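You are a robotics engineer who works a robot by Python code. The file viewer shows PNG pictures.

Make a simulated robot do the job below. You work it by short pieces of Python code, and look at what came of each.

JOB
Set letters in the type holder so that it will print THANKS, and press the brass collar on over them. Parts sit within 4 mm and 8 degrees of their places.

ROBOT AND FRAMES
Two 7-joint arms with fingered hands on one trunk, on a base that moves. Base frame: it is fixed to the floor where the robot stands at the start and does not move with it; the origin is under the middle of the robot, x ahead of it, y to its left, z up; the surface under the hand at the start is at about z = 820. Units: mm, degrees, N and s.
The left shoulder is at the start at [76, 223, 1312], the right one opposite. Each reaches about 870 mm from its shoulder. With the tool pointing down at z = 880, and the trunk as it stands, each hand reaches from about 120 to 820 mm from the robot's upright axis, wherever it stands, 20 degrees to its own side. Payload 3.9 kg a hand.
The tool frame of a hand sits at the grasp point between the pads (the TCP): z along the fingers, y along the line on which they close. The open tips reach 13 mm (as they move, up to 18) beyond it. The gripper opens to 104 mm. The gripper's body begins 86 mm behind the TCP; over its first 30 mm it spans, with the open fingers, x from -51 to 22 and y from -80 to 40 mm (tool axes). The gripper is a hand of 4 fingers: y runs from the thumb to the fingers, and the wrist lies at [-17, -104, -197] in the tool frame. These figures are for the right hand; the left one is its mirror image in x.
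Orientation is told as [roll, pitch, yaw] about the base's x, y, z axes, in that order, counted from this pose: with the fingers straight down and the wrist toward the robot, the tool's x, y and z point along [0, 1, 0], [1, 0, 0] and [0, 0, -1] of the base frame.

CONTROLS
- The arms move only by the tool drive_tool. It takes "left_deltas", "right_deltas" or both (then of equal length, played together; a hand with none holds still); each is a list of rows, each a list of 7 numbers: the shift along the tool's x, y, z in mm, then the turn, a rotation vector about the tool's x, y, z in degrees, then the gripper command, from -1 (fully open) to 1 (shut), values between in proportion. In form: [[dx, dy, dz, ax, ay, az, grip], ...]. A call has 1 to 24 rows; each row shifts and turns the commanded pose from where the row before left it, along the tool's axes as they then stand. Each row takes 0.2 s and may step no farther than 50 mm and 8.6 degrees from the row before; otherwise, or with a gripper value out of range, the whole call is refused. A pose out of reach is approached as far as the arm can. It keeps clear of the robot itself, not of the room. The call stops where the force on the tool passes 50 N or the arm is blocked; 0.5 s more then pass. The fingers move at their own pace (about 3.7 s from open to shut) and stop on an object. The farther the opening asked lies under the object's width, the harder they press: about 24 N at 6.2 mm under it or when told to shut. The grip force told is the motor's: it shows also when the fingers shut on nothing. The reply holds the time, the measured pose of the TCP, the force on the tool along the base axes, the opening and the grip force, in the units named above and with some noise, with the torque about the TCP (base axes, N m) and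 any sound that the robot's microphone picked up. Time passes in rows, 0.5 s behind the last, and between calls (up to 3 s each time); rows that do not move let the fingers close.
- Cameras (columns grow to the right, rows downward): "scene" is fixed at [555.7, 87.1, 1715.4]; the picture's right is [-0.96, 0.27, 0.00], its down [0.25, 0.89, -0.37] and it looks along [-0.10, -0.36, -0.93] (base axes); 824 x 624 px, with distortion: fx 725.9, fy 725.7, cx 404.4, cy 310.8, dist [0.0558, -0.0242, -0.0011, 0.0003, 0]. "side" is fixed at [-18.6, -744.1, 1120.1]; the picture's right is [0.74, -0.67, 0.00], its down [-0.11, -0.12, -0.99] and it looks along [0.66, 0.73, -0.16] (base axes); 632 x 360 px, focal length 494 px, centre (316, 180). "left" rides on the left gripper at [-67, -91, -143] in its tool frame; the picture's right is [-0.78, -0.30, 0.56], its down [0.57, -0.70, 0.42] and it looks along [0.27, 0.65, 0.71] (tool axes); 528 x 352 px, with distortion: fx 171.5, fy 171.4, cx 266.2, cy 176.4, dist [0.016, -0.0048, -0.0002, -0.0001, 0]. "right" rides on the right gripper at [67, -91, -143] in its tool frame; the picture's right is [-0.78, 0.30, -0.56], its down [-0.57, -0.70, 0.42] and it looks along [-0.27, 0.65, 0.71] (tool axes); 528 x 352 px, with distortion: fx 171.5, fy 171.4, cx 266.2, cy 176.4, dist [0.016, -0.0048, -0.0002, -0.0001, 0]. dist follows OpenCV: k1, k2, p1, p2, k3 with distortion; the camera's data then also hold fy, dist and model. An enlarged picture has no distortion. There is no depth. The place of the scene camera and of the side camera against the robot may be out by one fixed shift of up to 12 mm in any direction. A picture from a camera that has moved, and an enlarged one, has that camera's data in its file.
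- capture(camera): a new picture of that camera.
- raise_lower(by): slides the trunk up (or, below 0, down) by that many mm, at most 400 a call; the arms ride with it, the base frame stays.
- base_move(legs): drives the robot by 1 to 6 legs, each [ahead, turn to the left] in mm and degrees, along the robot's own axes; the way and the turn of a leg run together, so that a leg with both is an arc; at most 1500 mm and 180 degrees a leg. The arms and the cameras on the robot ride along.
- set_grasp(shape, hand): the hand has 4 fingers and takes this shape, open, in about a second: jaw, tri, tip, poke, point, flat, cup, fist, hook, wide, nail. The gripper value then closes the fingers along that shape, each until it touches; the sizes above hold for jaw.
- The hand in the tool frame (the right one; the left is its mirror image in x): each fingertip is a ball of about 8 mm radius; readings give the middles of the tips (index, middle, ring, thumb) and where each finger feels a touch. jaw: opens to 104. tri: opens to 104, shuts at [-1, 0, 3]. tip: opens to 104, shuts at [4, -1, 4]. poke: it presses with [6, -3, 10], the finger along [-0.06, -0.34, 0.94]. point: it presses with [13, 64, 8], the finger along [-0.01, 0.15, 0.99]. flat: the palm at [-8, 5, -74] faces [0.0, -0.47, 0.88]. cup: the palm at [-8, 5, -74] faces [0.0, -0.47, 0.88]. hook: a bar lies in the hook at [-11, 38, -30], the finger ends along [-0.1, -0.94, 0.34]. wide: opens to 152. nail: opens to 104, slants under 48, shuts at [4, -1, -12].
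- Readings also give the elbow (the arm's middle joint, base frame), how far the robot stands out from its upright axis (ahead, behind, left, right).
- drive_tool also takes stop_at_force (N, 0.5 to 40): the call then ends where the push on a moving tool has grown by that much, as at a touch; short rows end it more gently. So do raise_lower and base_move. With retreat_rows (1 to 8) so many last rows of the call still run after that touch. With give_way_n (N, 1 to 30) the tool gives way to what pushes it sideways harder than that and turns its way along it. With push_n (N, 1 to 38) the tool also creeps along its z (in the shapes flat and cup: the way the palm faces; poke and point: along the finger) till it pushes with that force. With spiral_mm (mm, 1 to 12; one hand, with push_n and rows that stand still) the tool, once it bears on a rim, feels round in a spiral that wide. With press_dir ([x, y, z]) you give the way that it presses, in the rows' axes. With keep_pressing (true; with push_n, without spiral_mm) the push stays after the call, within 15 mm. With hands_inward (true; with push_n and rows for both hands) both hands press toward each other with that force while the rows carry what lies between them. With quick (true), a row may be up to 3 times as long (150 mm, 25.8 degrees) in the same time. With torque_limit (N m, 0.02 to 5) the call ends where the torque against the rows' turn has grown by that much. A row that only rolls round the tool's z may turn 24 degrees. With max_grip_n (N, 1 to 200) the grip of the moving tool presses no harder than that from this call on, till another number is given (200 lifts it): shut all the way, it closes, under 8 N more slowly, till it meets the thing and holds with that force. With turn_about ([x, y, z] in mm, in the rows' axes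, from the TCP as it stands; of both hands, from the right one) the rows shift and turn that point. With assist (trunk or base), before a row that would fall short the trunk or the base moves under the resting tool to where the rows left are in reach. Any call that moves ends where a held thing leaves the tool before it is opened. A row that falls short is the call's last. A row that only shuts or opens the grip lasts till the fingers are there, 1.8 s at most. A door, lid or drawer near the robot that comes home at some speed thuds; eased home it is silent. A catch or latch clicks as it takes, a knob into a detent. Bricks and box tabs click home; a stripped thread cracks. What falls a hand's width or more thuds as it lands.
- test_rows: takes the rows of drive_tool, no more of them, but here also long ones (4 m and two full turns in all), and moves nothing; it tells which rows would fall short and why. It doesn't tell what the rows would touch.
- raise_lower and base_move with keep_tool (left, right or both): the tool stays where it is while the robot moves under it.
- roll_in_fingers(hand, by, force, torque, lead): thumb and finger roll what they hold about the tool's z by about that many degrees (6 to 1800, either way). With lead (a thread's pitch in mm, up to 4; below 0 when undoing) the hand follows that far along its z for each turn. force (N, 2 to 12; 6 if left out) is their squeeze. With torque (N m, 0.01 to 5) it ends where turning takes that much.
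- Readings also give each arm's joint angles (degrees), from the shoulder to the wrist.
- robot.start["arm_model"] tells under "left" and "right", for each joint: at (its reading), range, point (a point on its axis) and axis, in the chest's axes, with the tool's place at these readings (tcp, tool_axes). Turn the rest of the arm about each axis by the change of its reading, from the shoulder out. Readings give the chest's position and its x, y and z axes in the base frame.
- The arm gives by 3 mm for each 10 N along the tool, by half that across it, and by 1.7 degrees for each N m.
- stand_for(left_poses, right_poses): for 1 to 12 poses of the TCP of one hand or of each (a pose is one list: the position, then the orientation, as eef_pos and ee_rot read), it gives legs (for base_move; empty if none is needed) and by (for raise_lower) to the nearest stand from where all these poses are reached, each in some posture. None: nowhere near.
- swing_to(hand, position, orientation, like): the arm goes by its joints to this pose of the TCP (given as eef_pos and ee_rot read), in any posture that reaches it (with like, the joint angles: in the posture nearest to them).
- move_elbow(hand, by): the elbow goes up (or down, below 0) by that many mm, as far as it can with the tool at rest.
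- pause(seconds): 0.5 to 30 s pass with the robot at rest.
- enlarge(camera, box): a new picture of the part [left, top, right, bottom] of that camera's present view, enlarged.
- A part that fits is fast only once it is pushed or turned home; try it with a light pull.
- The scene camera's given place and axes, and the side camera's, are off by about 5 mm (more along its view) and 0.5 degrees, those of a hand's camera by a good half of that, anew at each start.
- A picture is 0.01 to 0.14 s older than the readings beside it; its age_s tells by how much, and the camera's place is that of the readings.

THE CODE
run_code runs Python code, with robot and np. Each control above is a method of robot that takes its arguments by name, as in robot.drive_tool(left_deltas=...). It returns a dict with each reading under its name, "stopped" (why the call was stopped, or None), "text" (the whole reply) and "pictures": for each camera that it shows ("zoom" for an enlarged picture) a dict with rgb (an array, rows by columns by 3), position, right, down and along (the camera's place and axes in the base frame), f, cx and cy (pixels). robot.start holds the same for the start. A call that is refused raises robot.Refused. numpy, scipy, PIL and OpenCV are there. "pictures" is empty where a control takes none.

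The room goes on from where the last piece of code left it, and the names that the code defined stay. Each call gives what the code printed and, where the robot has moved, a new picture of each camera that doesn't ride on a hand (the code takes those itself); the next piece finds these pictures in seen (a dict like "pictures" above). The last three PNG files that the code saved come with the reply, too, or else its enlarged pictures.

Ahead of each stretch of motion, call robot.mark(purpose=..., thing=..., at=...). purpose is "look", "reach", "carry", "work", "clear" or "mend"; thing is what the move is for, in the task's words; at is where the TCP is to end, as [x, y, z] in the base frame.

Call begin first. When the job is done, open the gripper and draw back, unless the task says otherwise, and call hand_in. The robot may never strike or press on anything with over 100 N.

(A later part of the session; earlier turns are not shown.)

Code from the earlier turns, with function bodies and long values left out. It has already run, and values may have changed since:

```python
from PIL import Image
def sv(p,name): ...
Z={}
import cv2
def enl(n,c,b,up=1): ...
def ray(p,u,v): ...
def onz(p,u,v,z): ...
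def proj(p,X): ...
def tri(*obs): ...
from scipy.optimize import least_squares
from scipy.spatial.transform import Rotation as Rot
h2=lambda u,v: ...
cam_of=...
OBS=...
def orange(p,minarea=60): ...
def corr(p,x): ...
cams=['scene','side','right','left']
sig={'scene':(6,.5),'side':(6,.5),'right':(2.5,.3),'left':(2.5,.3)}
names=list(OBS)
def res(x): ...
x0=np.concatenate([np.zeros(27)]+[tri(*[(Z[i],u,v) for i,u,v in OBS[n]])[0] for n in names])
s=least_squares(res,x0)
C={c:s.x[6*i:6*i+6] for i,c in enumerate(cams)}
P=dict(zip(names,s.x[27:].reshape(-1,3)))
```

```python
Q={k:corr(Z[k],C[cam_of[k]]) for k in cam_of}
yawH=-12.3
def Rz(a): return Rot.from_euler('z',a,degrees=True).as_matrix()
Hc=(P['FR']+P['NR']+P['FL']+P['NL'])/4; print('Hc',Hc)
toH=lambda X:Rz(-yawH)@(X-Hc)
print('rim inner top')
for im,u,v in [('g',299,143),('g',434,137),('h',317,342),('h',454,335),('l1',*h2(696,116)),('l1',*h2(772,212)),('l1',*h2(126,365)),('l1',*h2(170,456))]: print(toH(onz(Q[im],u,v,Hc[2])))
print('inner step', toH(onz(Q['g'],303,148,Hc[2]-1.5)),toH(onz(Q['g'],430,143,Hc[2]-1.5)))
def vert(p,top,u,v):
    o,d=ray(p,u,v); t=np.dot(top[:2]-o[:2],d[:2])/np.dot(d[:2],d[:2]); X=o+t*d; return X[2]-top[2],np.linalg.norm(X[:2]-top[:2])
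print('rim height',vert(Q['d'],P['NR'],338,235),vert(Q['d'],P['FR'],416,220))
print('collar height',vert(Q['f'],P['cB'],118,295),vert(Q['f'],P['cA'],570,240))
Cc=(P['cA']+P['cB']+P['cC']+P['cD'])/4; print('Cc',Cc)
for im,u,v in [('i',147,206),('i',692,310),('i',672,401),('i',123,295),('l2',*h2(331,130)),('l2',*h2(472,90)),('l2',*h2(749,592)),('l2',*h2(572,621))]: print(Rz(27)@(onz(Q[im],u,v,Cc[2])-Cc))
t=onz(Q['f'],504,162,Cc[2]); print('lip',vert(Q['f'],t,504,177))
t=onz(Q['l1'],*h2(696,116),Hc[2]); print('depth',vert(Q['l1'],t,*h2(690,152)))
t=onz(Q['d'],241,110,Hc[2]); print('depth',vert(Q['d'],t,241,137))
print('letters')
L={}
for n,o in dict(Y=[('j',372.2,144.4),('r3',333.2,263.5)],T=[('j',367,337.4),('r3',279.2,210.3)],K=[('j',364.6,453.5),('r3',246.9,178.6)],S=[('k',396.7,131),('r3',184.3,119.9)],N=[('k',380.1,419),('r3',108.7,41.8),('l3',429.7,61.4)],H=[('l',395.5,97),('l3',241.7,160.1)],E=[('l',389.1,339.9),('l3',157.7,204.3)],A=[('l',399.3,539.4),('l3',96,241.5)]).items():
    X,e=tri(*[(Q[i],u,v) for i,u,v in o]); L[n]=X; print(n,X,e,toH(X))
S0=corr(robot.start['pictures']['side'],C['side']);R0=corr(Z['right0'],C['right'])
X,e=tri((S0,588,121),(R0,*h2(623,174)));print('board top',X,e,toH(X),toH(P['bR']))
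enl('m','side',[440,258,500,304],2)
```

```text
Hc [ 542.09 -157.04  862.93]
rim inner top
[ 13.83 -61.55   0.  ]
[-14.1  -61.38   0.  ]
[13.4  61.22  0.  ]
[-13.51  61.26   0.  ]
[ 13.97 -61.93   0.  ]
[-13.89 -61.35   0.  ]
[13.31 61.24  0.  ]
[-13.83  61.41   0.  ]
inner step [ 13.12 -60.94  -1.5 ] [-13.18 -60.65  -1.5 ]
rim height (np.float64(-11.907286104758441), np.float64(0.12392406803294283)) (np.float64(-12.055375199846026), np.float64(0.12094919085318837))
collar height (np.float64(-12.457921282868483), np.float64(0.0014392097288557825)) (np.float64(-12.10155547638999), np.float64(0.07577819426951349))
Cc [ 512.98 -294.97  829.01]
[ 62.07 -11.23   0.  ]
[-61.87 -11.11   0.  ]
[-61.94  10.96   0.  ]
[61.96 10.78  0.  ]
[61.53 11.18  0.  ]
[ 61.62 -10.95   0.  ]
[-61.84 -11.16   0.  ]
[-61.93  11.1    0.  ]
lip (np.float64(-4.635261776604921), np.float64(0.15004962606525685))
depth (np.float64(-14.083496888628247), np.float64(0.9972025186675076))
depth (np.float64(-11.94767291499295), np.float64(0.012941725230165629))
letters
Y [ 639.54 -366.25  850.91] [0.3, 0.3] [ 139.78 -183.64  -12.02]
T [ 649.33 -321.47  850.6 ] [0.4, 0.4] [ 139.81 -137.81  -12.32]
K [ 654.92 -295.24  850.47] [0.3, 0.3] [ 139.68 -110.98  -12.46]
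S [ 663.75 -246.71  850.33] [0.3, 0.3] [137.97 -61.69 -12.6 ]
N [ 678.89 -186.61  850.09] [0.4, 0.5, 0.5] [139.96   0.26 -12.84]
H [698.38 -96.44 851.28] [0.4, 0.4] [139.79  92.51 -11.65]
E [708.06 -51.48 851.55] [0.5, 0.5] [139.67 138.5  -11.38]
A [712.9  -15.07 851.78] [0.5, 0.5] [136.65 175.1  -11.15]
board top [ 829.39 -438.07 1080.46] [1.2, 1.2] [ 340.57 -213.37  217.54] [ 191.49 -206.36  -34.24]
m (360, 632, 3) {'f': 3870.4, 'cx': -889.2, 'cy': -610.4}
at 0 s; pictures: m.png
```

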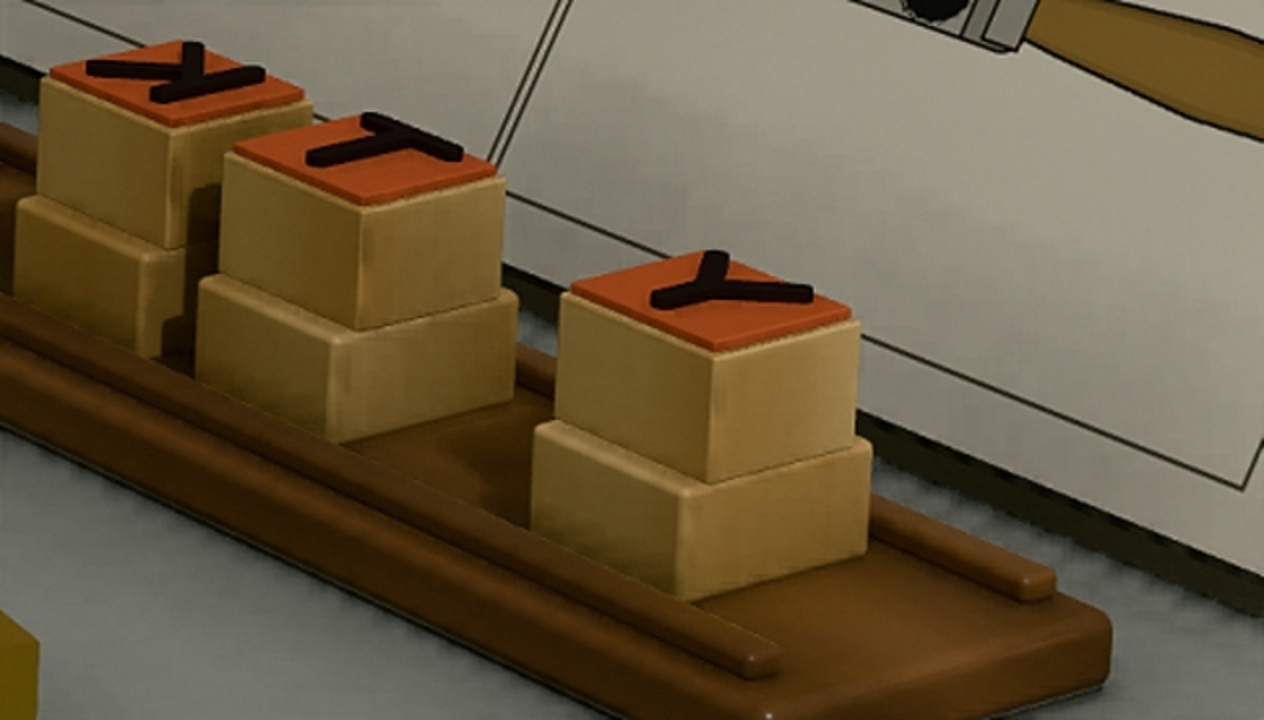

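```python
RB=np.array([[0,1,0],[1,0,0],[0,0,-1.]]).T
def Rtool(rpy): return Rot.from_euler('xyz',rpy,degrees=True).as_matrix()@RB
robot.mark(purpose='reach',thing='letter T',at=[649,-325,849])
r=robot.set_grasp(shape='tip',hand='right'); print(r['text']); last=r
def rowto(p0,R0,p1,R1,g):
    return list(R0.T@(np.array(p1)-p0))+list(np.degrees(Rot.from_matrix(R0.T@R1).as_rotvec()))+[g]
p=np.array(r['right_eef_pos']);R=Rtool(r['right_ee_rot']);rows=[]
for q in [L['T'],Hc+[0,0,40],L['H'],L['A'],L['A']+[0,0,50]]:
    R1=Rtool([0,0,yawH]);rows.append([float(a) for a in rowto(p,R,q,R1,0)]);p,R=q,R1
print(robot.test_rows(right_deltas=rows)['text'])
enl('n','side',[380,0,560,150],2)
enl('o','scene',[280,0,440,110])
```

```text
clock: 0.9
left_eef_pos: [437.1, 8.9, 1103.6]
left_ee_rot: [-0.1, 0.0, 0.0]
left_contact_force: [-0.9, -0.1, -0.2]
left_wrist_torque: [-0.03, 0.02, 0.01]
left_width: 103.6
left_finger_force: 0.0
left_shape: jaw
left_fingertips: [[-10.8, 59.8, 2.8], [10.8, 59.8, 4.3], [35.1, 60.4, 0.3], [-0.4, -59.4, 0.8]]
left_joint angles: [18.4, 0.8, -44.8, 128.0, -16.3, -114.5, 41.6]
left_elbow: [181.8, 200.6, 1041.3]
right_eef_pos: [456.1, -430.2, 1087.9]
right_ee_rot: [0.0, 0.1, 0.0]
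right_contact_force: [0.7, -0.4, -0.1]
right_wrist_torque: [-0.02, 0.03, -0.01]
right_width: 98.3
right_finger_force: 0.0
right_shape: tip
right_fingertips: [[12.2, 57.4, 3.4], [-10.8, -2.6, -41.2], [-29.8, -6.6, -51.1], [0.3, -59.5, 1.2]]
right_joint angles: [2.1, 137.0, -44.8, 125.4, 13.2, 1.1, 108.7]
right_elbow: [90.2, -436.4, 1509.3]
trunk travel left (down, up): [-764.0, 176.0]
robot x, y, heading: [-0.7, -2.5, 0.3]
stands out: [525.0, 235.0, 290.0, 526.0]
chest position: [0.8, -0.5, 1311.4]
chest axes: [[1.0, 0.0, -0.0001], [0.0, 1.0, 0.0002], [0.0001, -0.0002, 1.0]]
every row is in reach
right fingertips at the last pose, as now bent (base frame): [[774.0, -16.0, 899.0], [710.0, -26.0, 943.0], [702.0, -43.0, 953.0], [656.0, -3.0, 901.0]]
n (360, 632, 3) {'f': 1186.9, 'cx': -53.6, 'cy': 432.0}
o (626, 824, 3) {'f': 3761.1, 'cx': 640.6, 'cy': 1626.7}
at 1 s; pictures: scene, side, n.png, o.png
```

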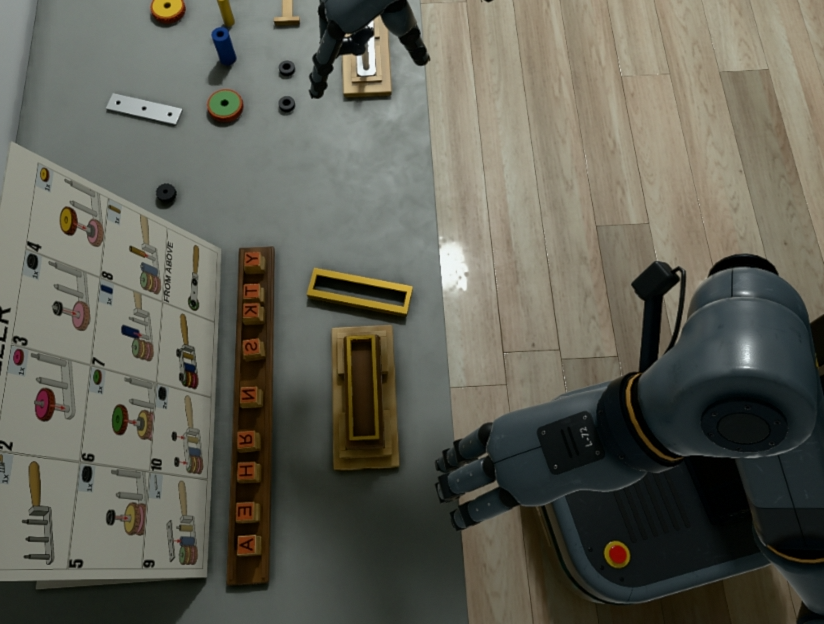

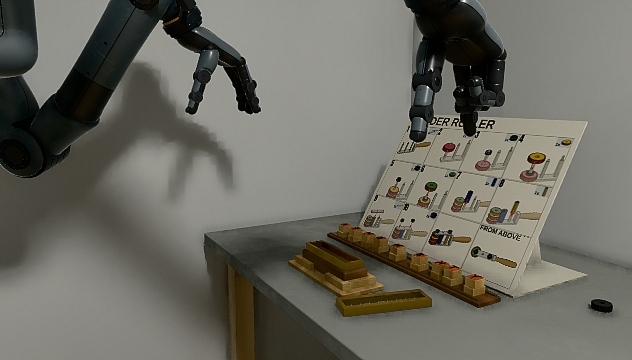

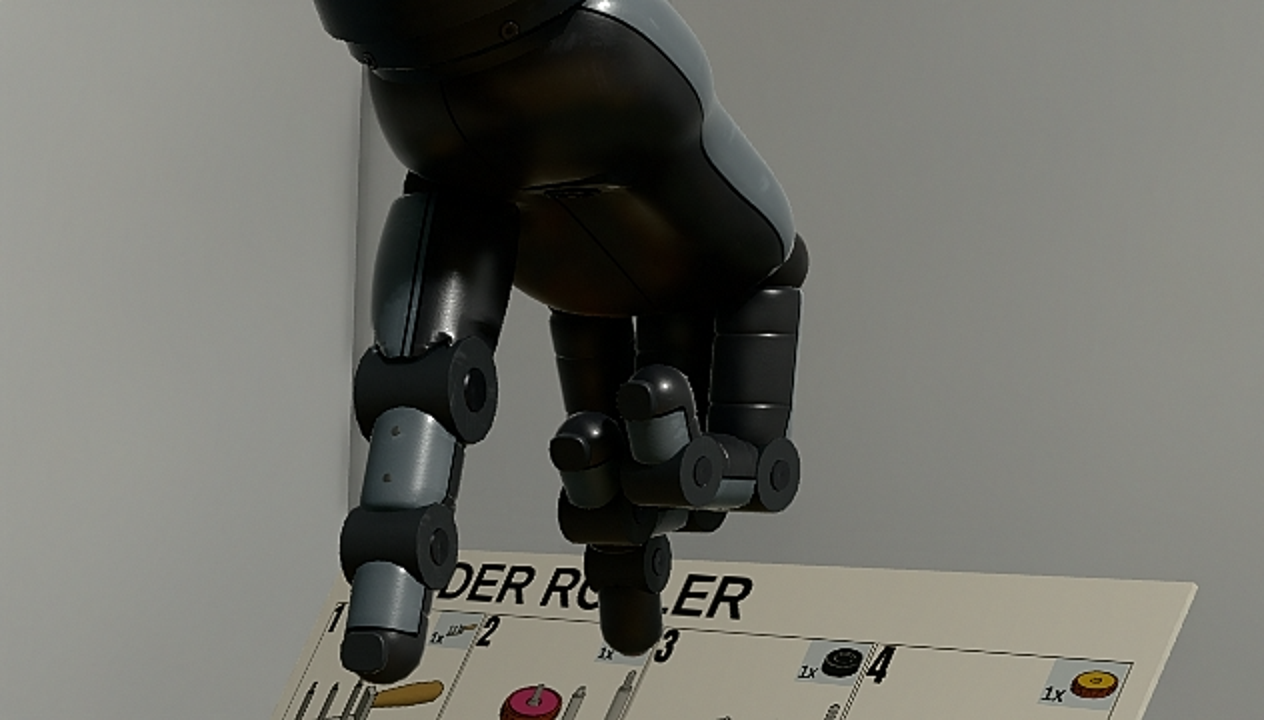

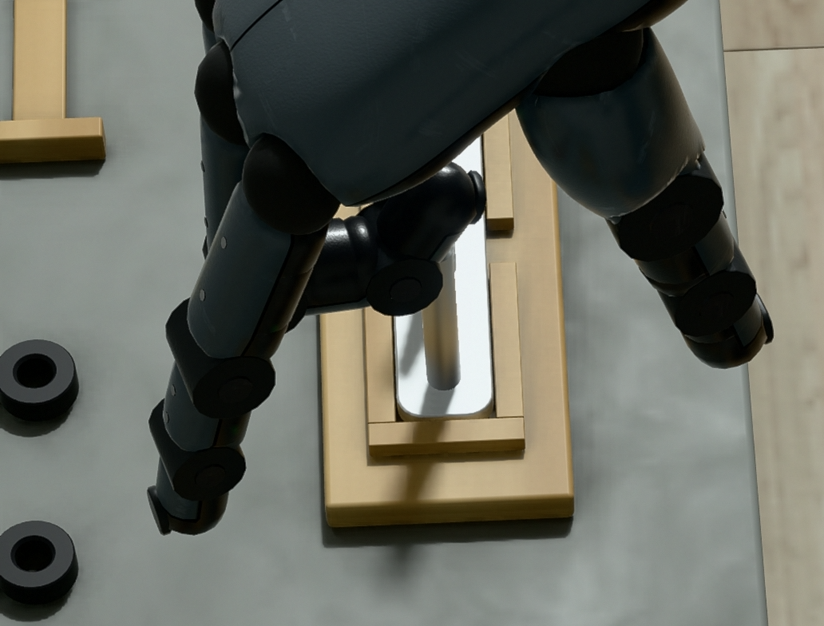

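```python
from scipy.spatial.transform import Slerp
from scipy.interpolate import CubicSpline
G=lambda w:1-2*w/104
LOG=[]
def pose(r=None):
    r=r or last; return np.array(r['right_eef_pos'],float),Rtool(r['right_ee_rot'])
def show(r):
    print('t',r['clock'],'pos',r['right_eef_pos'],'rot',r['right_ee_rot'],'F',r['right_contact_force'],'T',r['right_wrist_torque'],'w',r['right_width'],'ff',r['right_finger_force'],'tips',r['right_fingertips'][0],r['right_fingertips'][3],'stop',r['stopped'])
    for k in r:
        if k not in robot.start and k!='pictures': print('  ',k,r[k])
def drive(rows,**kw):
    global last
    r=robot.drive_tool(right_deltas=[[float(a) for a in x] for x in rows],**kw); last=r; LOG.append({k:v for k,v in r.items() if k!='pictures'}); show(r); return r
def rounded(pts,rad):
    pts=[np.array(q,float) for q in pts]; out=[pts[0]]
    for a,b,c in zip(pts,pts[1:],pts[2:]):
        la,lc=np.linalg.norm(a-b),np.linalg.norm(c-b)
        s=b+(a-b)*min(rad/la,.5); e=b+(c-b)*min(rad/lc,.5)
        for t in np.linspace(0,1,12): out.append((1-t)**2*s+2*t*(1-t)*b+t*t*e)
    out.append(pts[-1]); return np.array(out)
def path(way,R1,g,step=26,rad=25,nmin=2,start=None,rspan=(0,1)):
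    p0,R0=start or pose()
    c=rounded([p0]+list(way),rad); s=np.r_[0,np.cumsum(np.linalg.norm(np.diff(c,axis=0),axis=1))]
    ang=np.degrees(Rot.from_matrix(R0.T@R1).magnitude())/(rspan[1]-rspan[0])
    n=int(min(24,max(nmin,np.ceil(1.5*s[-1]/step),np.ceil(1.5*ang/7.5))))
    sl=Slerp([0,1],Rot.from_matrix([R0,R1])); rows=[];p,R=p0,R0
    for i in range(1,n+1):
        t=i/n;u=3*t*t-2*t**3
        q=np.array([np.interp(u*s[-1],s,c[:,k]) for k in range(3)]);Rq=sl(np.clip((u-rspan[0])/(rspan[1]-rspan[0]),0,1)).as_matrix()
        rows.append(rowto(p,R,q,Rq,g(u) if callable(g) else g));p,R=q,Rq
    return rows
R1=Rtool([0,0,-24]); tgt=L['T']-R1@[4,0,0]+[0,0,45]
robot.mark(purpose='reach',thing='letter T',at=[float(a) for a in tgt-[0,0,47]])
r=drive(path([tgt+[-25,-10,50],tgt],R1,G(36),step=36,rad=60))
def cap(n,c='right'):
    p=robot.capture(camera=c)['pictures'][c]; Z[n]=p
    Image.fromarray(p['rgb']).resize((1056,704),Image.BICUBIC).save(n+'.png'); return p
cap('right1')
print(r['text'])
```

```text
t 4.6 pos [649.8, -325.8, 895.7] rot [0.1, 0.1, -24.1] F [-0.3, -0.1, -1.1] T [0.01, -0.01, -0.01] w 36.1 ff 0.1 tips [8.9, 24.9, 2.7] [0.5, -27.3, 3.4] stop None
   right joints allow a turn about the tool's z of [90.0, -100.0]
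clock: 4.6
left_eef_pos: [437.3, 8.6, 1103.4]
left_ee_rot: [0.0, 0.0, 0.0]
left_contact_force: [0.0, -0.5, -0.4]
left_wrist_torque: [0.02, 0.0, -0.03]
left_width: 103.6
left_finger_force: 0.1
left_shape: jaw
left_fingertips: [[-10.8, 59.8, 2.8], [10.8, 59.8, 4.3], [35.1, 60.4, 0.3], [-0.4, -59.4, 0.8]]
left_joint angles: [18.3, 0.8, -44.9, 128.0, -16.4, -114.4, 41.6]
left_elbow: [181.8, 200.6, 1041.3]
right_eef_pos: [649.8, -325.8, 895.7]
right_ee_rot: [0.1, 0.1, -24.1]
right_contact_force: [-0.3, -0.1, -1.1]
right_wrist_torque: [0.01, -0.01, -0.01]
right_width: 36.1
right_finger_force: 0.1
right_shape: tip
right_fingertips: [[8.9, 24.9, 2.7], [-11.2, -3.1, -46.3], [-29.7, -6.7, -53.6], [0.5, -27.3, 3.4]]
right_joint angles: [29.6, 49.7, -47.0, 85.0, 22.0, -59.3, 70.5]
right_elbow: [223.1, -417.5, 1156.3]
right joints allow a turn about the tool's z of: [90.0, -100.0]
trunk travel left (down, up): [-764.0, 176.0]
robot x, y, heading: [-0.7, -2.5, 0.3]
stands out: [704.0, 235.0, 290.0, 494.0]
chest position: [0.6, -1.3, 1312.1]
chest axes: [[1.0, 0.0, -0.0001], [0.0, 1.0, 0.0003], [0.0001, -0.0003, 1.0]]
at 5 s; pictures: scene, side, right1.png
```

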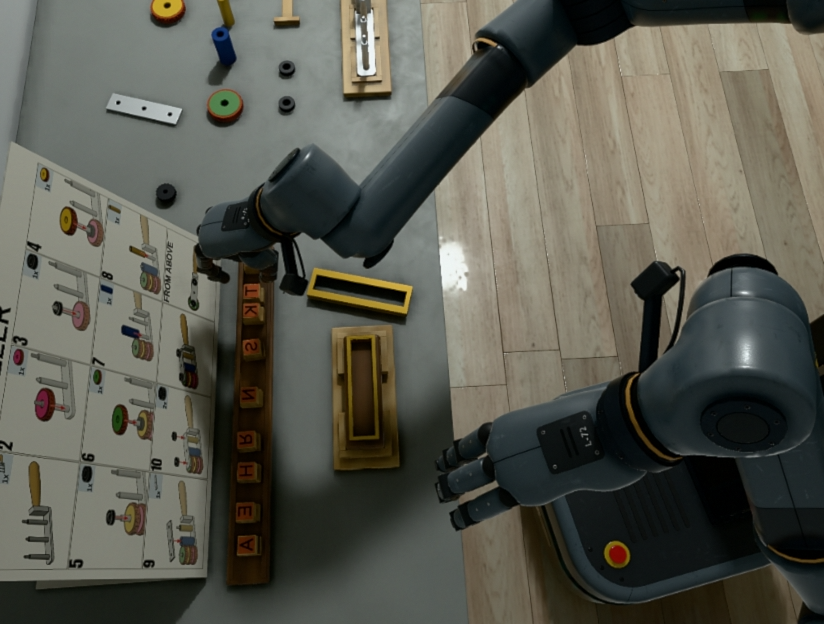

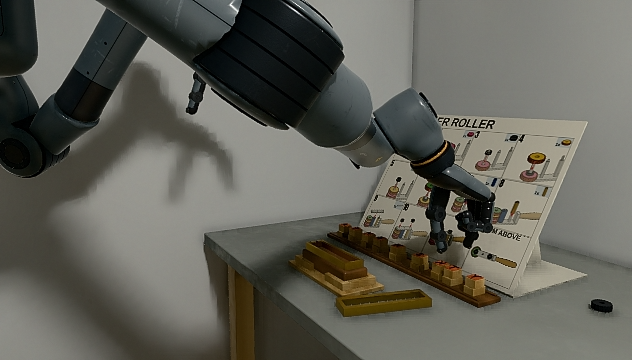

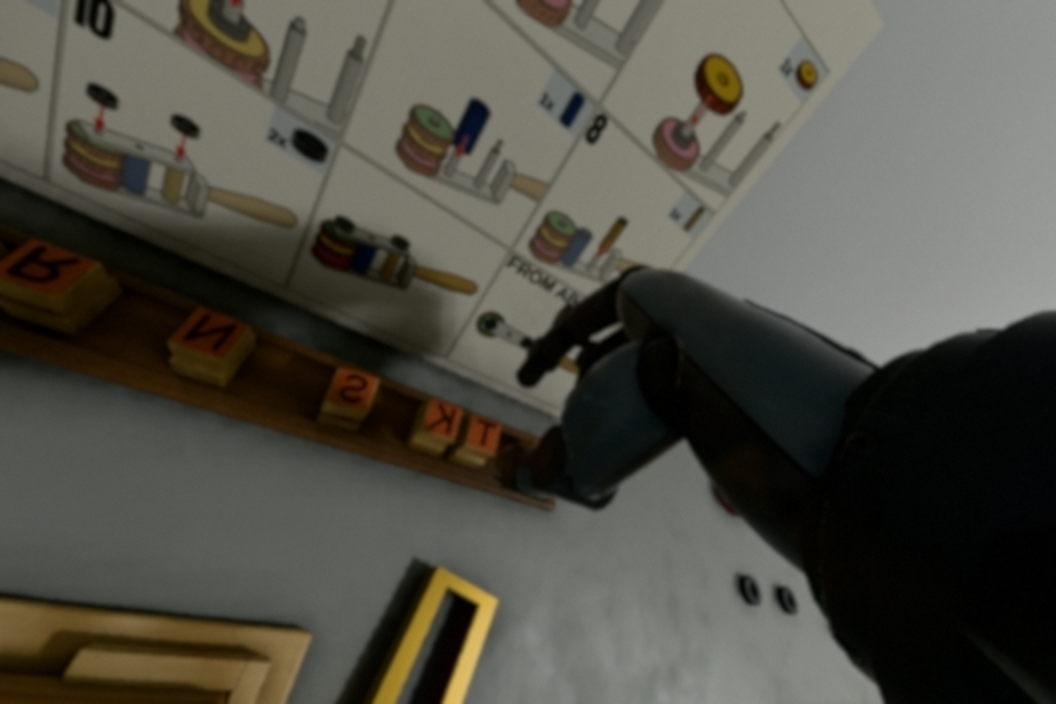

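```python
def enlq(n,c,b):
    p=robot.enlarge(camera=c,box=[int(round(a)) for a in b])['pictures']['zoom']; p['cam']=c; p['read']={k:v for k,v in last.items() if k.startswith('right_')}; Z[n]=p; return p
def draw(n,p,segs=(),balls=(),up=1,gain=1.0,gamma=1.0):
    a=np.clip(255*((p['rgb']/255.)*gain)**gamma,0,255).astype(np.uint8)
    a=np.ascontiguousarray(cv2.resize(a,None,fx=up,fy=up,interpolation=cv2.INTER_CUBIC))
    f=lambda X:tuple(int(round(t)) for t in ((proj(p,X)+.5)*up-.5)*16)
    for A,B in segs: cv2.line(a,f(A),f(B),(0,255,255),1,cv2.LINE_AA,4)
    for X,rr in balls:
        d=X-p['position'];d=d/np.linalg.norm(d);e1=np.cross(d,[0,0,1]);e1/=np.linalg.norm(e1);e2=np.cross(d,e1)
        pts=[X+rr*(np.cos(t)*e1+np.sin(t)*e2) for t in np.linspace(0,2*np.pi,40)]
        for A,B in zip(pts,pts[1:]): cv2.line(a,f(A),f(B),(0,255,0),1,cv2.LINE_AA,4)
    Image.fromarray(a).save(n+'.png')
def tips(r=None):
    r=r or last;p,R=pose(r); return [p+R@r['right_fingertips'][i] for i in (0,3)]
bl=[(t,8) for t in tips()]+[(L[k],1) for k in 'TKSY']
draw('s1',corr(enlq('s1','scene',[180,230,317,334]),C['scene']),balls=bl,gamma=.6)
draw('d1',corr(enlq('d1','side',[410,225,515,295]),C['side']),balls=bl,up=2,gamma=.6)
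draw('h1',enlq('h1','right',[155,165,290,255]),balls=bl,up=2,gamma=.6)
```

```text
at 5 s; pictures: s1.png, d1.png, h1.png
```

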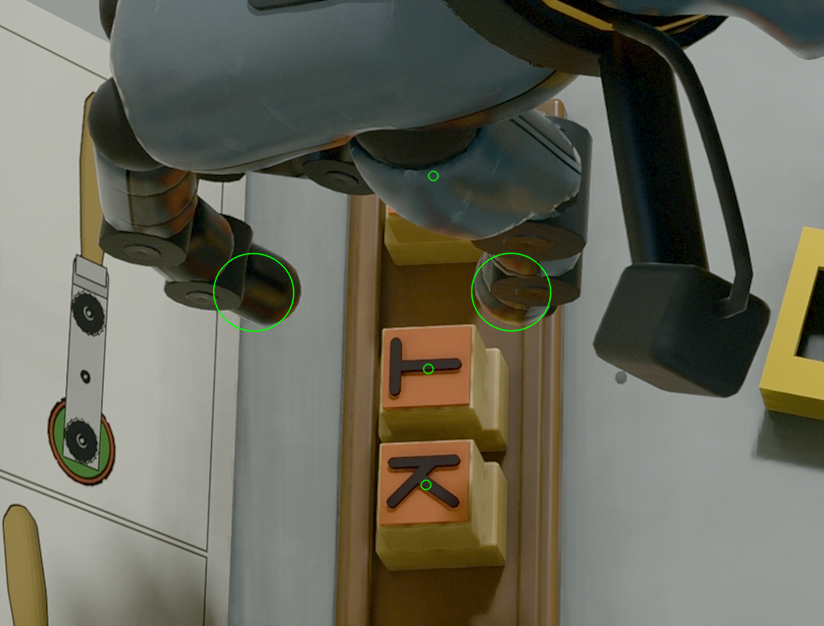

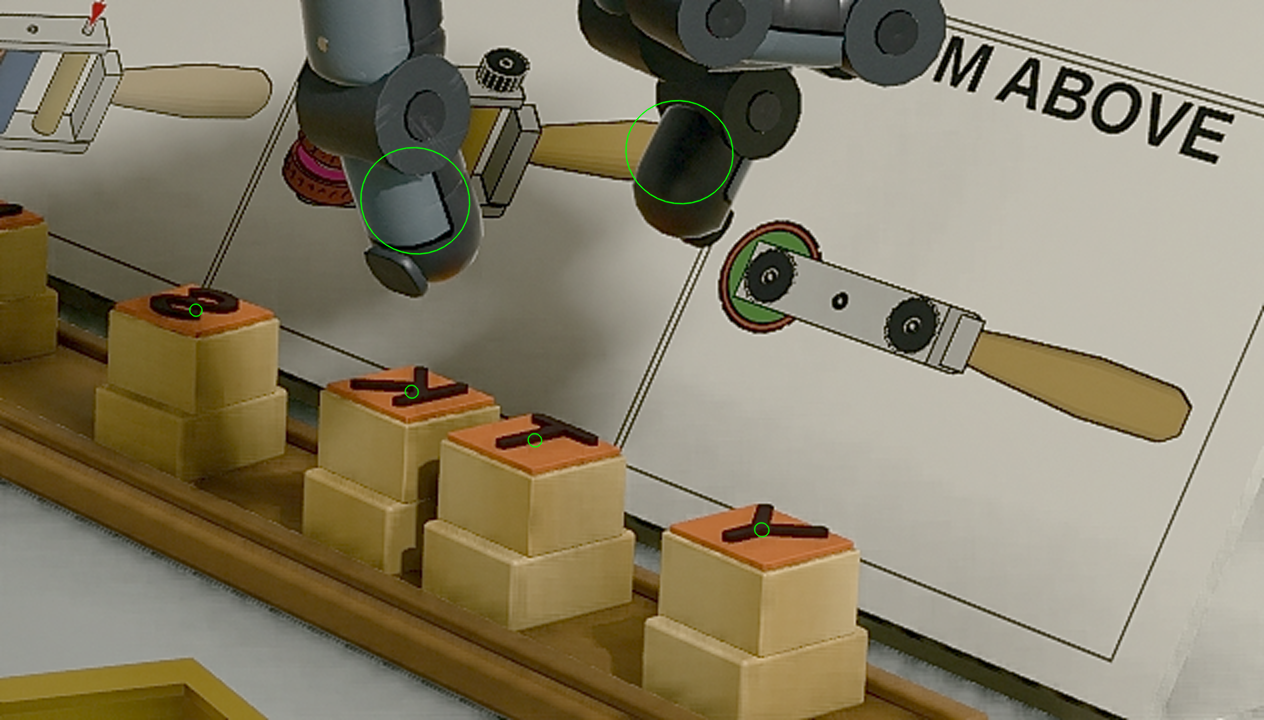

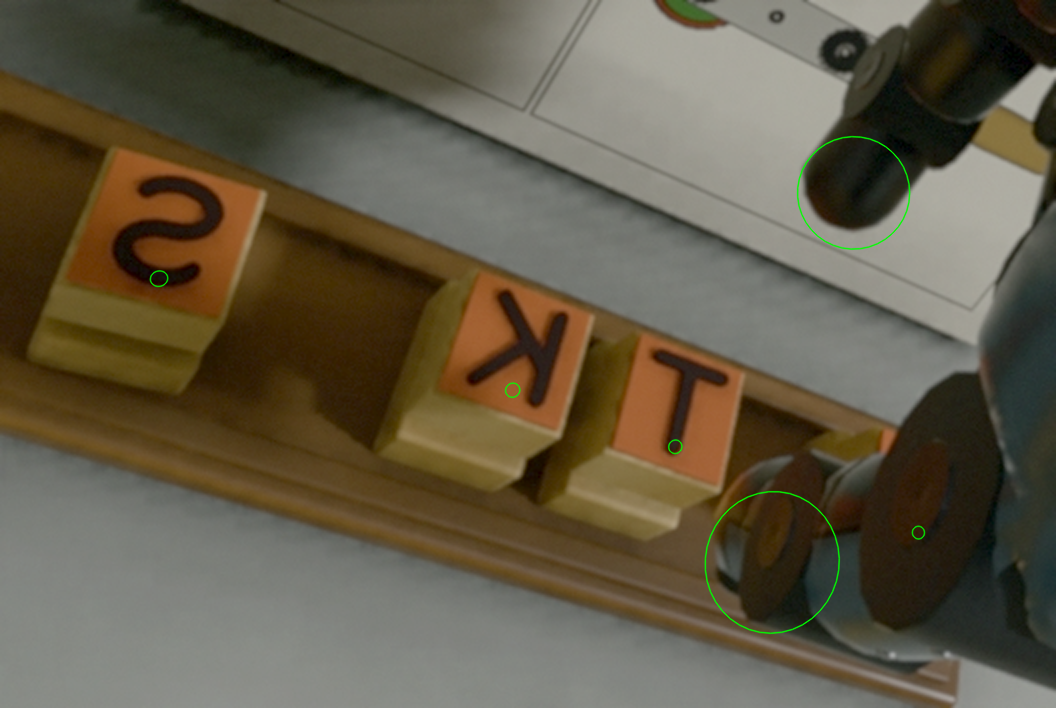

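```python
print(orange(Z['h1'],300))
enlq('h2','right',[130,265,262,352]); draw('h2',Z['h2'],up=2,gamma=.7)
enlq('h3','right',[0,110,140,203]); draw('h3',Z['h3'],up=2,gamma=.7)
print(orange(Z['h3'],300))
for n in ['right1','h1','h2','h3']: print(Z[n]['position'],Z[n]['along']*100,Z[n]['right']*100)
p,R=pose(); print(R.T@(Z['h1']['position']-p)); p,R=pose(robot.start); print(R.T@(Z['r1']['position']-p))
```

```text
[(339.0, 204.2, 3482.5), (257.7, 174.5, 3960.5), (86.7, 111.5, 4430.5)]
[(396.5, 215.9, 7913.0), (85.2, 91.6, 11958.0)]
[ 595.8 -229.6 1038.2] [ 48.28 -50.34 -71.66] [ -4.63 -83.18  55.31]
[ 595.8 -229.6 1038.2] [ 48.28 -50.34 -71.66] [ -4.63 -83.18  55.31]
[ 595.8 -229.6 1038.2] [ 48.28 -50.34 -71.66] [ -4.63 -83.18  55.31]
[ 595.8 -229.6 1038.2] [ 48.28 -50.34 -71.66] [ -4.63 -83.18  55.31]
[  66.01  -88.82 -142.23]
[  66.1   -90.85 -142.24]
at 5 s; pictures: h2.png, h3.png
```

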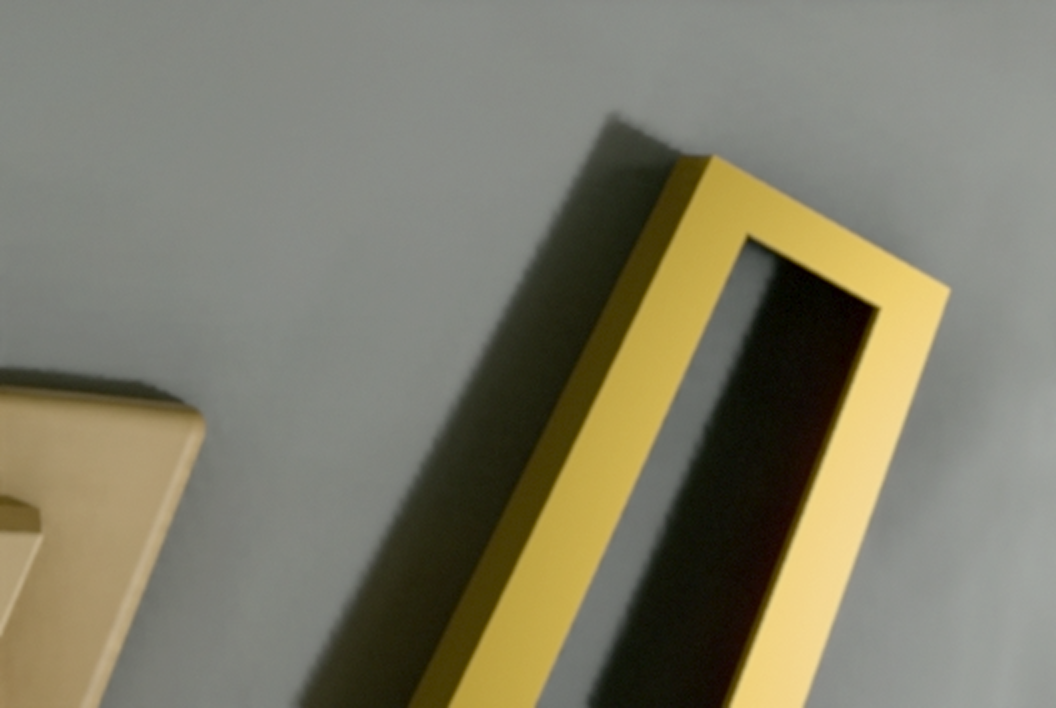

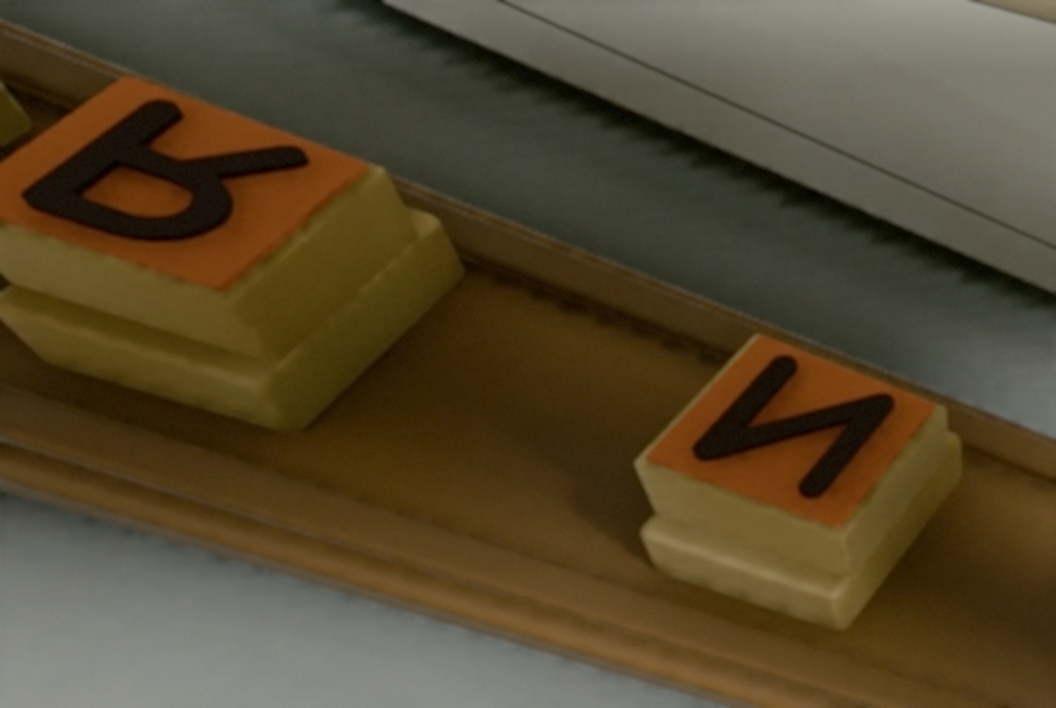

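```python
cam_of.update(s1='scene',d1='side',h1='right',h2='right',h3='right',m='side')
view_of={'r1':0,'r2':0,'r3':0,'h1':1,'h2':1,'h3':1}
OBS['cA'].append(('h2',*h2(950,289))); OBS['cD'].append(('h2',*h2(715,155))); OBS['bR']+= [('h1',*h2(971,309)),('d1',*h2(1111,660))]
OBS['bM']=[('h1',*h2(524,110)),('a',258,526)]
OBS.pop('bM')
OBS.update(T=[('j',367,337.4),('r3',279.2,210.3),('h1',339,204.2)],K=[('j',364.6,453.5),('r3',246.9,178.6),('h1',257.7,174.5)],S=[('k',396.7,131),('r3',184.3,119.9),('h1',86.7,111.5)],N=[('k',380.1,419),('r3',108.7,41.8),('l3',429.7,61.4),('h3',398.5,215.9)],H=[('l',395.5,97),('l3',241.7,160.1)],A=[('l',399.3,539.4),('l3',96,241.5)])
ti,tt=tips()
FIX=[(ti,'d1',*h2(685,188)),(tt,'d1',*h2(429,230)),(ti,'s1',262,290),(tt,'s1',514,287),(ti,'h1',*h2(855,180))]
def corrc(p,x):
    M=np.array([p['right'],p['down'],p['along']]).T
    return corr(p,np.r_[M@x[:3],M@x[3:]])
names=list(OBS)
def res(x):
    r=[];C={c:x[6*i:6*i+6] for i,c in enumerate(cams)}; sh=x[24:27];V=x[27:39].reshape(2,6)
    for c in cams: r+=list((C[c][:3]-(sh if c in('scene','side') else 0))/sig[c][0])+list(C[c][3:]/sig[c][1])
    r+=list(sh/6)+list((V/[1,1,1,.15,.15,.15]).ravel())
    def cm(im):
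        c=cam_of[im]
        return corr(corrc(Z[im],C[c]),V[view_of[im]]) if c=='right' else corr(Z[im],C[c])
    CM={im:cm(im) for im in cam_of}
    P=x[39:].reshape(-1,3)
    for X,n in zip(P,names):
        for im,u,v in OBS[n]: r+=list((proj(CM[im],X)-[u,v])/(0.8 if len(n)>1 else 1.3))
    for X,im,u,v in FIX: r+=list((proj(CM[im],X)-[u,v])/2.5)
    r+=list((P[:4,2]-P[:4,2].mean())/.1)+list((P[4:8,2]-P[4:8,2].mean())/.1)+[(P[8,2]-P[9,2])/.1]+list((P[10:,2]-P[10:,2].mean())/.1)
    return np.array(r)
x0=np.concatenate([np.zeros(39)]+[tri(*[(Z[i],u,v) for i,u,v in OBS[n]])[0] for n in names])
s=least_squares(res,x0); print(s.cost,len(s.fun))
C={c:s.x[6*i:6*i+6] for i,c in enumerate(cams)};print(C); V=s.x[27:39].reshape(2,6);print(V); P=dict(zip(names,s.x[39:].reshape(-1,3)))
for n in P: print(n,P[n])
print(s.fun[-25:-15]*2.5)
for a,b in [('FR','NR'),('FL','NL'),('FR','FL'),('NR','NL'),('cA','cB'),('cC','cD'),('cA','cD'),('cB','cC')]: d=P[a]-P[b];print(a,b,np.linalg.norm(d),np.degrees(np.arctan2(d[1],d[0])))
Q={im:(corr(corrc(Z[im],C[c]),V[view_of[im]]) if c=='right' else corr(Z[im],C[c])) for im,c in cam_of.items()}
```

```text
42.22645106088568 180
{'scene': array([ 0.59,  0.31,  5.07,  0.37, -0.1 ,  0.38]), 'side': array([ 2.78,  6.59,  1.59,  0.02, -0.05,  0.18]), 'right': array([-0.74,  1.33, -3.74,  0.04,  0.13, -0.2 ]), 'left': array([ 1.42,  2.58,  3.99,  0.01, -0.06, -0.17])}
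[[ 0.74  0.16 -0.01 -0.01 -0.04  0.01]
 [-1.21  0.51  0.29 -0.03  0.04  0.02]]
FR [ 546.01 -222.11  867.13]
NR [ 512.15 -214.69  867.18]
FL [573.74 -95.07 867.16]
NL [539.53 -87.72 867.16]
cA [ 564.99 -340.85  833.29]
cB [ 444.77 -279.92  833.18]
cC [ 462.81 -244.37  833.21]
cD [ 583.19 -305.54  833.18]
bR [ 686.24 -396.65  832.86]
bL [770.49  -3.18 832.86]
T [ 650.4  -318.99  855.08]
K [ 655.96 -292.66  855.08]
S [ 665.2  -244.49  855.09]
N [ 679.53 -184.34  855.07]
H [699.25 -94.5  855.08]
A [713.89 -13.22 855.09]
[ 1.17 -2.29 -3.01  1.32 -1.53 -1.48  2.65  1.61  0.69 -2.29]
FR NR 34.66878296508189 -12.349872856604087
FL NL 34.99065650359251 -12.12857080284248
FR FL 130.02320823463327 -102.31313569557011
NR NL 129.88866275883635 -102.17121728500965
cA cB 134.77858719433672 -26.875993901810354
cC cD 135.03027451401053 153.06263819101414
cA cD 39.72300612257694 -117.25708500962664
cB cC 39.86659602731728 -116.89403741084148
at 5 s; pictures: none, as the robot has not moved
```

```python
from scipy.ndimage import map_coordinates, gaussian_filter
Hc=(P['FR']+P['NR']+P['FL']+P['NL'])/4; yawH=-12.25
def PM(x): return np.array(x[:3],float),Rot.from_euler('xyz',x[3:6],degrees=True).as_matrix()
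D=dict(fx=13.,wy=10.,ux=10.5,h1=12.,h2=26.,h3=27.,rx=9.8,ry=9.3)
def letter_boxes(D=D): return [((-D['fx'],-D['wy'],0),(D['fx'],D['wy'],D['h1']),.8),((-D['ux'],-D['wy'],D['h1']-2),(D['ux'],D['wy'],D['h2']),.8),((-D['rx'],-D['ry'],D['h2']),(D['rx'],D['ry'],D['h3']),.15)]
EDG=[(a,s1,s2) for a in range(3) for s1 in(0,1) for s2 in(0,1)]
def edge_pt(box,e,t,cam):
    lo,hi,r=box;a,s1,s2=e;b,c=[k for k in range(3) if k!=a];t=np.asarray(t)
    X=np.zeros((len(t),3));X[:,a]=lo[a]+t*(hi[a]-lo[a]);X[:,b]=(lo,hi)[s1][b];X[:,c]=(lo,hi)[s2][c]
    n=np.zeros(3);n[b]=2*s1-1;n[c]=2*s2-1
    v=cam-X[0];v[a]=0;f1,f2=v[b]*n[b]>0,v[c]*n[c]>0
    m=np.zeros(3);m[b],m[c]=-v[c],v[b];m/=np.linalg.norm(m)
    if m@n<0:m=-m
    if f1==f2: m=n/2**.5
    return X-r*n+r*m,m,int(f1)+int(f2)
def hit(X,cam,box,pad=0.0):
    lo,hi=np.array(box[0])-pad,np.array(box[1])+pad;d=cam-X;d[np.abs(d)<1e-9]=1e-9
    t0,t1=(lo-X)/d,(hi-X)/d;tn=np.minimum(t0,t1).max(1);tf=np.maximum(t0,t1).min(1)
    return (tn<tf)&(tf>0)
def lab(p):
    if 'lab' not in p:
        a=cv2.cvtColor((p['rgb']/255.).astype(np.float32),cv2.COLOR_RGB2Lab); p['lab']=gaussian_filter(a,(.8,.8,0))
    return p['lab']
def find_edges(p,x,boxes,rng,occ=(),balls=(),minchroma=12,skip=None):
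    o,R=PM(x);cam=R.T@(p['position']-o);A=lab(p);out=[]
    ppm=p['f']/((o-p['position'])@p['along'])
    for bi,box in enumerate(boxes):
        for e in EDG:
            if skip and skip(bi,e): continue
            ln=box[1][e[0]]-box[0][e[0]]
            if ln<4: continue
            t=np.arange(1.6,ln-1.5,1.5)/ln;X,m,k=edge_pt(box,e,t,cam)
            if k!=1: continue
            vis=np.ones(len(t),bool)
            for bj,b2 in enumerate(boxes):
                if bj!=bi: vis&=~hit(X,cam,b2,-0.02)
            W=X@R.T+o
            for xo,bs in occ:
                oo,Ro=PM(xo)
                for b2 in bs: vis&=~hit((W-oo)@Ro,Ro.T@(p['position']-oo),b2,0.3)
            for cb,rb in balls:
                d=p['position']-W;d/=np.linalg.norm(d,axis=1)[:,None];tt=np.maximum(((cb-W)*d).sum(1),0);vis&=np.linalg.norm(W+d*tt[:,None]-cb,axis=1)>rb
            uv=proj(p,W);tg=uv[-1]-uv[0]
            if np.linalg.norm(tg)<6: continue
            tg/=np.linalg.norm(tg);nn=np.array([-tg[1],tg[0]])
            if nn@(proj(p,W[0]+R@m)-uv[0])<0: nn=-nn
            ss=np.arange(-rng*ppm-1.5,rng*ppm+1.51,.25)
            for ti_,q in zip(t[vis],uv[vis]):
                if not(6<q[0]<A.shape[1]-6 and 6<q[1]<A.shape[0]-6): continue
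                pts=q+ss[:,None,None]*nn+np.array([-2,-1,0,1,2])[None,:,None]*tg
                pr=np.stack([map_coordinates(A[...,ch],[pts[...,1],pts[...,0]],order=1,mode='nearest').mean(1) for ch in range(3)],1)
                g=(pr[4:]-pr[:-4]);sc=ss[2:-2]
                rub=(len(boxes)==3 and bi==2)
                gm=-g[:,1] if rub else np.linalg.norm(g*[1,1,1],axis=1)
                if len(boxes)==3 and not rub: gm=gm*(pr[2:-2,1]<14)
                j=int(np.argmax(gm))
                if j==0 or j==len(gm)-1 or gm[j]<1.0: continue
                ins=q+(sc[j]-2.5)*nn; ci=[map_coordinates(A[...,ch],[[ins[1]],[ins[0]]],order=1)[0] for ch in(1,2)]
                if np.hypot(*ci)<minchroma: continue
                w=gm[max(0,j-4):j+5]-gm[j]*.7;w=np.maximum(w,0);s0=(w*sc[max(0,j-4):j+5]).sum()/w.sum()
                out.append((bi,e,ti_,q+s0*nn,nn))
    grp={}
    for bi,e,t,q,nn in out: grp.setdefault((bi,e),[]).append((t,*q,*nn))
    return {k:np.array(v) for k,v in grp.items()}
def eres(p,x,boxes,E):
    o,R=PM(x);cam=R.T@(p['position']-o);r=[np.zeros(0)]
    for (bi,e),a in E.items():
        X,_,_=edge_pt(boxes[bi],e,a[:,0],cam);r.append(((proj(p,X@R.T+o)-a[:,1:3])*a[:,3:5]).sum(1))
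    return np.concatenate(r)
def fit(ims,x,boxes,free=(0,1,5),rngs=(1.5,.8,.5,.4),prior=None,**kw):
    x=np.array(x,float);x00=x.copy();free=list(free)
    for rng in rngs:
        Es=[find_edges(p,x,boxes,rng,**kw) for p in ims]
        def f(v):
            y=x.copy();y[free]=v;return np.concatenate([eres(p,y,boxes,E) for p,E in zip(ims,Es)]+[(v-x00[free])*.05])
        s=least_squares(f,x[free],loss='cauchy',f_scale=max(.5,rng));x[free]=s.x
    return x,[(len(e),round(float(np.median(np.abs(e))),2)) if len(e) else (0,0) for e in (eres(p,x,boxes,E) for p,E in zip(ims,Es))]
def wire(x,boxes,p):
    o,R=PM(x);cam=R.T@(p['position']-o);S=[]
    for bi,b in enumerate(boxes):
        for e in EDG:
            X,m,k=edge_pt(b,e,np.linspace(0,1,13),cam)
            if k==0: continue
            vis=np.ones(13,bool)
            for bj,b2 in enumerate(boxes):
                if bj!=bi: vis&=~hit(X,cam,b2,-0.05)
            W=X@R.T+o
            S+=[(W[i],W[i]+(W[i+1]-W[i])*.5) for i in range(12) if vis[i] and vis[i+1]]
    return S
LI={'T':['j','r3','h1','m','d1','s1'],'K':['j','r3','h1','m','d1','s1'],'S':['k','r3','h1','d1'],'N':['k','r3','l3','h3','e'],'H':['l','l3','d'],'A':['l','l3','d']}
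LP={k:np.r_[P[k][:2],855.1-27,0,0,yawH+y] for k,y in dict(T=0,K=0,S=6,N=0,H=0,A=0).items()}
for it in range(3):
    for k in LP:
        LP[k],q=fit([Q[i] for i in LI[k]],LP[k],letter_boxes(D),occ=[(LP[j],letter_boxes(D)) for j in LP if j!=k],rngs=(1.2,.7) if it==0 else (.5,))
        if it==2: print(k,LP[k],q)
    EE={(k,i):find_edges(Q[i],LP[k],letter_boxes(D),[1,.6,.4][it],occ=[(LP[j],letter_boxes(D)) for j in LP if j!=k]) for k in LP for i in LI[k]}
    ks=list(D); keys=list(EE)
    def f(v):
        D2=dict(zip(ks,v[:8]));out=[]
        for n,(k,i) in enumerate(keys):
            q=dict(Q[i]);q['cx']=q['cx']+v[8+2*n];q['cy']=q['cy']+v[9+2*n];out.append(eres(q,LP[k],letter_boxes(D2),EE[k,i]))
        return np.concatenate(out+[v[8:]*.3])
    s=least_squares(f,np.r_[list(D.values()),np.zeros(2*len(keys))],loss='cauchy',f_scale=.5); D.update(zip(ks,s.x[:8])); print({k:round(v,2) for k,v in D.items()})
    for k in LP: LP[k][2]=855.1-D['h3']
for n,up in(('h1',2),('m',2),('k',1)): draw(n,Q[n],segs=sum([wire(LP[k],letter_boxes(D),Q[n]) for k in 'TKSN'],[]),up=up,gamma=.7)
```

```text
{'fx': np.float64(12.94), 'wy': np.float64(10.1), 'ux': np.float64(10.18), 'h1': np.float64(12.08), 'h2': np.float64(24.98), 'h3': np.float64(26.1), 'rx': np.float64(9.3), 'ry': np.float64(9.2)}
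{'fx': np.float64(12.99), 'wy': np.float64(10.12), 'ux': np.float64(10.16), 'h1': np.float64(11.5), 'h2': np.float64(24.44), 'h3': np.float64(25.54), 'rx': np.float64(9.3), 'ry': np.float64(9.19)}
T [ 650.52 -319.41  829.56    0.      0.    -12.24] [(103, 0.23), (111, 0.47), (103, 0.6), (88, 1.13), (88, 0.8), (102, 0.2)]
K [ 656.05 -293.17  829.56    0.      0.    -12.43] [(122, 0.17), (92, 0.54), (121, 0.52), (67, 0.97), (62, 0.53), (113, 0.18)]
S [ 664.88 -244.33  829.56    0.      0.     -6.82] [(134, 1.02), (108, 0.46), (121, 0.25), (80, 0.52)]
N [ 679.85 -184.31  829.56    0.      0.    -12.24] [(122, 1.31), (99, 0.35), (111, 0.48), (121, 0.27), (73, 0.6)]
H [699.33 -94.77 829.56   0.     0.   -12.3 ] [(133, 0.18), (102, 1.11), (74, 0.95)]
A [714.   -13.45 829.56   0.     0.   -12.65] [(127, 0.21), (51, 1.16), (72, 0.97)]
{'fx': np.float64(12.98), 'wy': np.float64(10.11), 'ux': np.float64(10.16), 'h1': np.float64(11.48), 'h2': np.float64(24.41), 'h3': np.float64(25.53), 'rx': np.float64(9.29), 'ry': np.float64(9.18)}
at 5 s; pictures: h1.png, m.png, k.png
```

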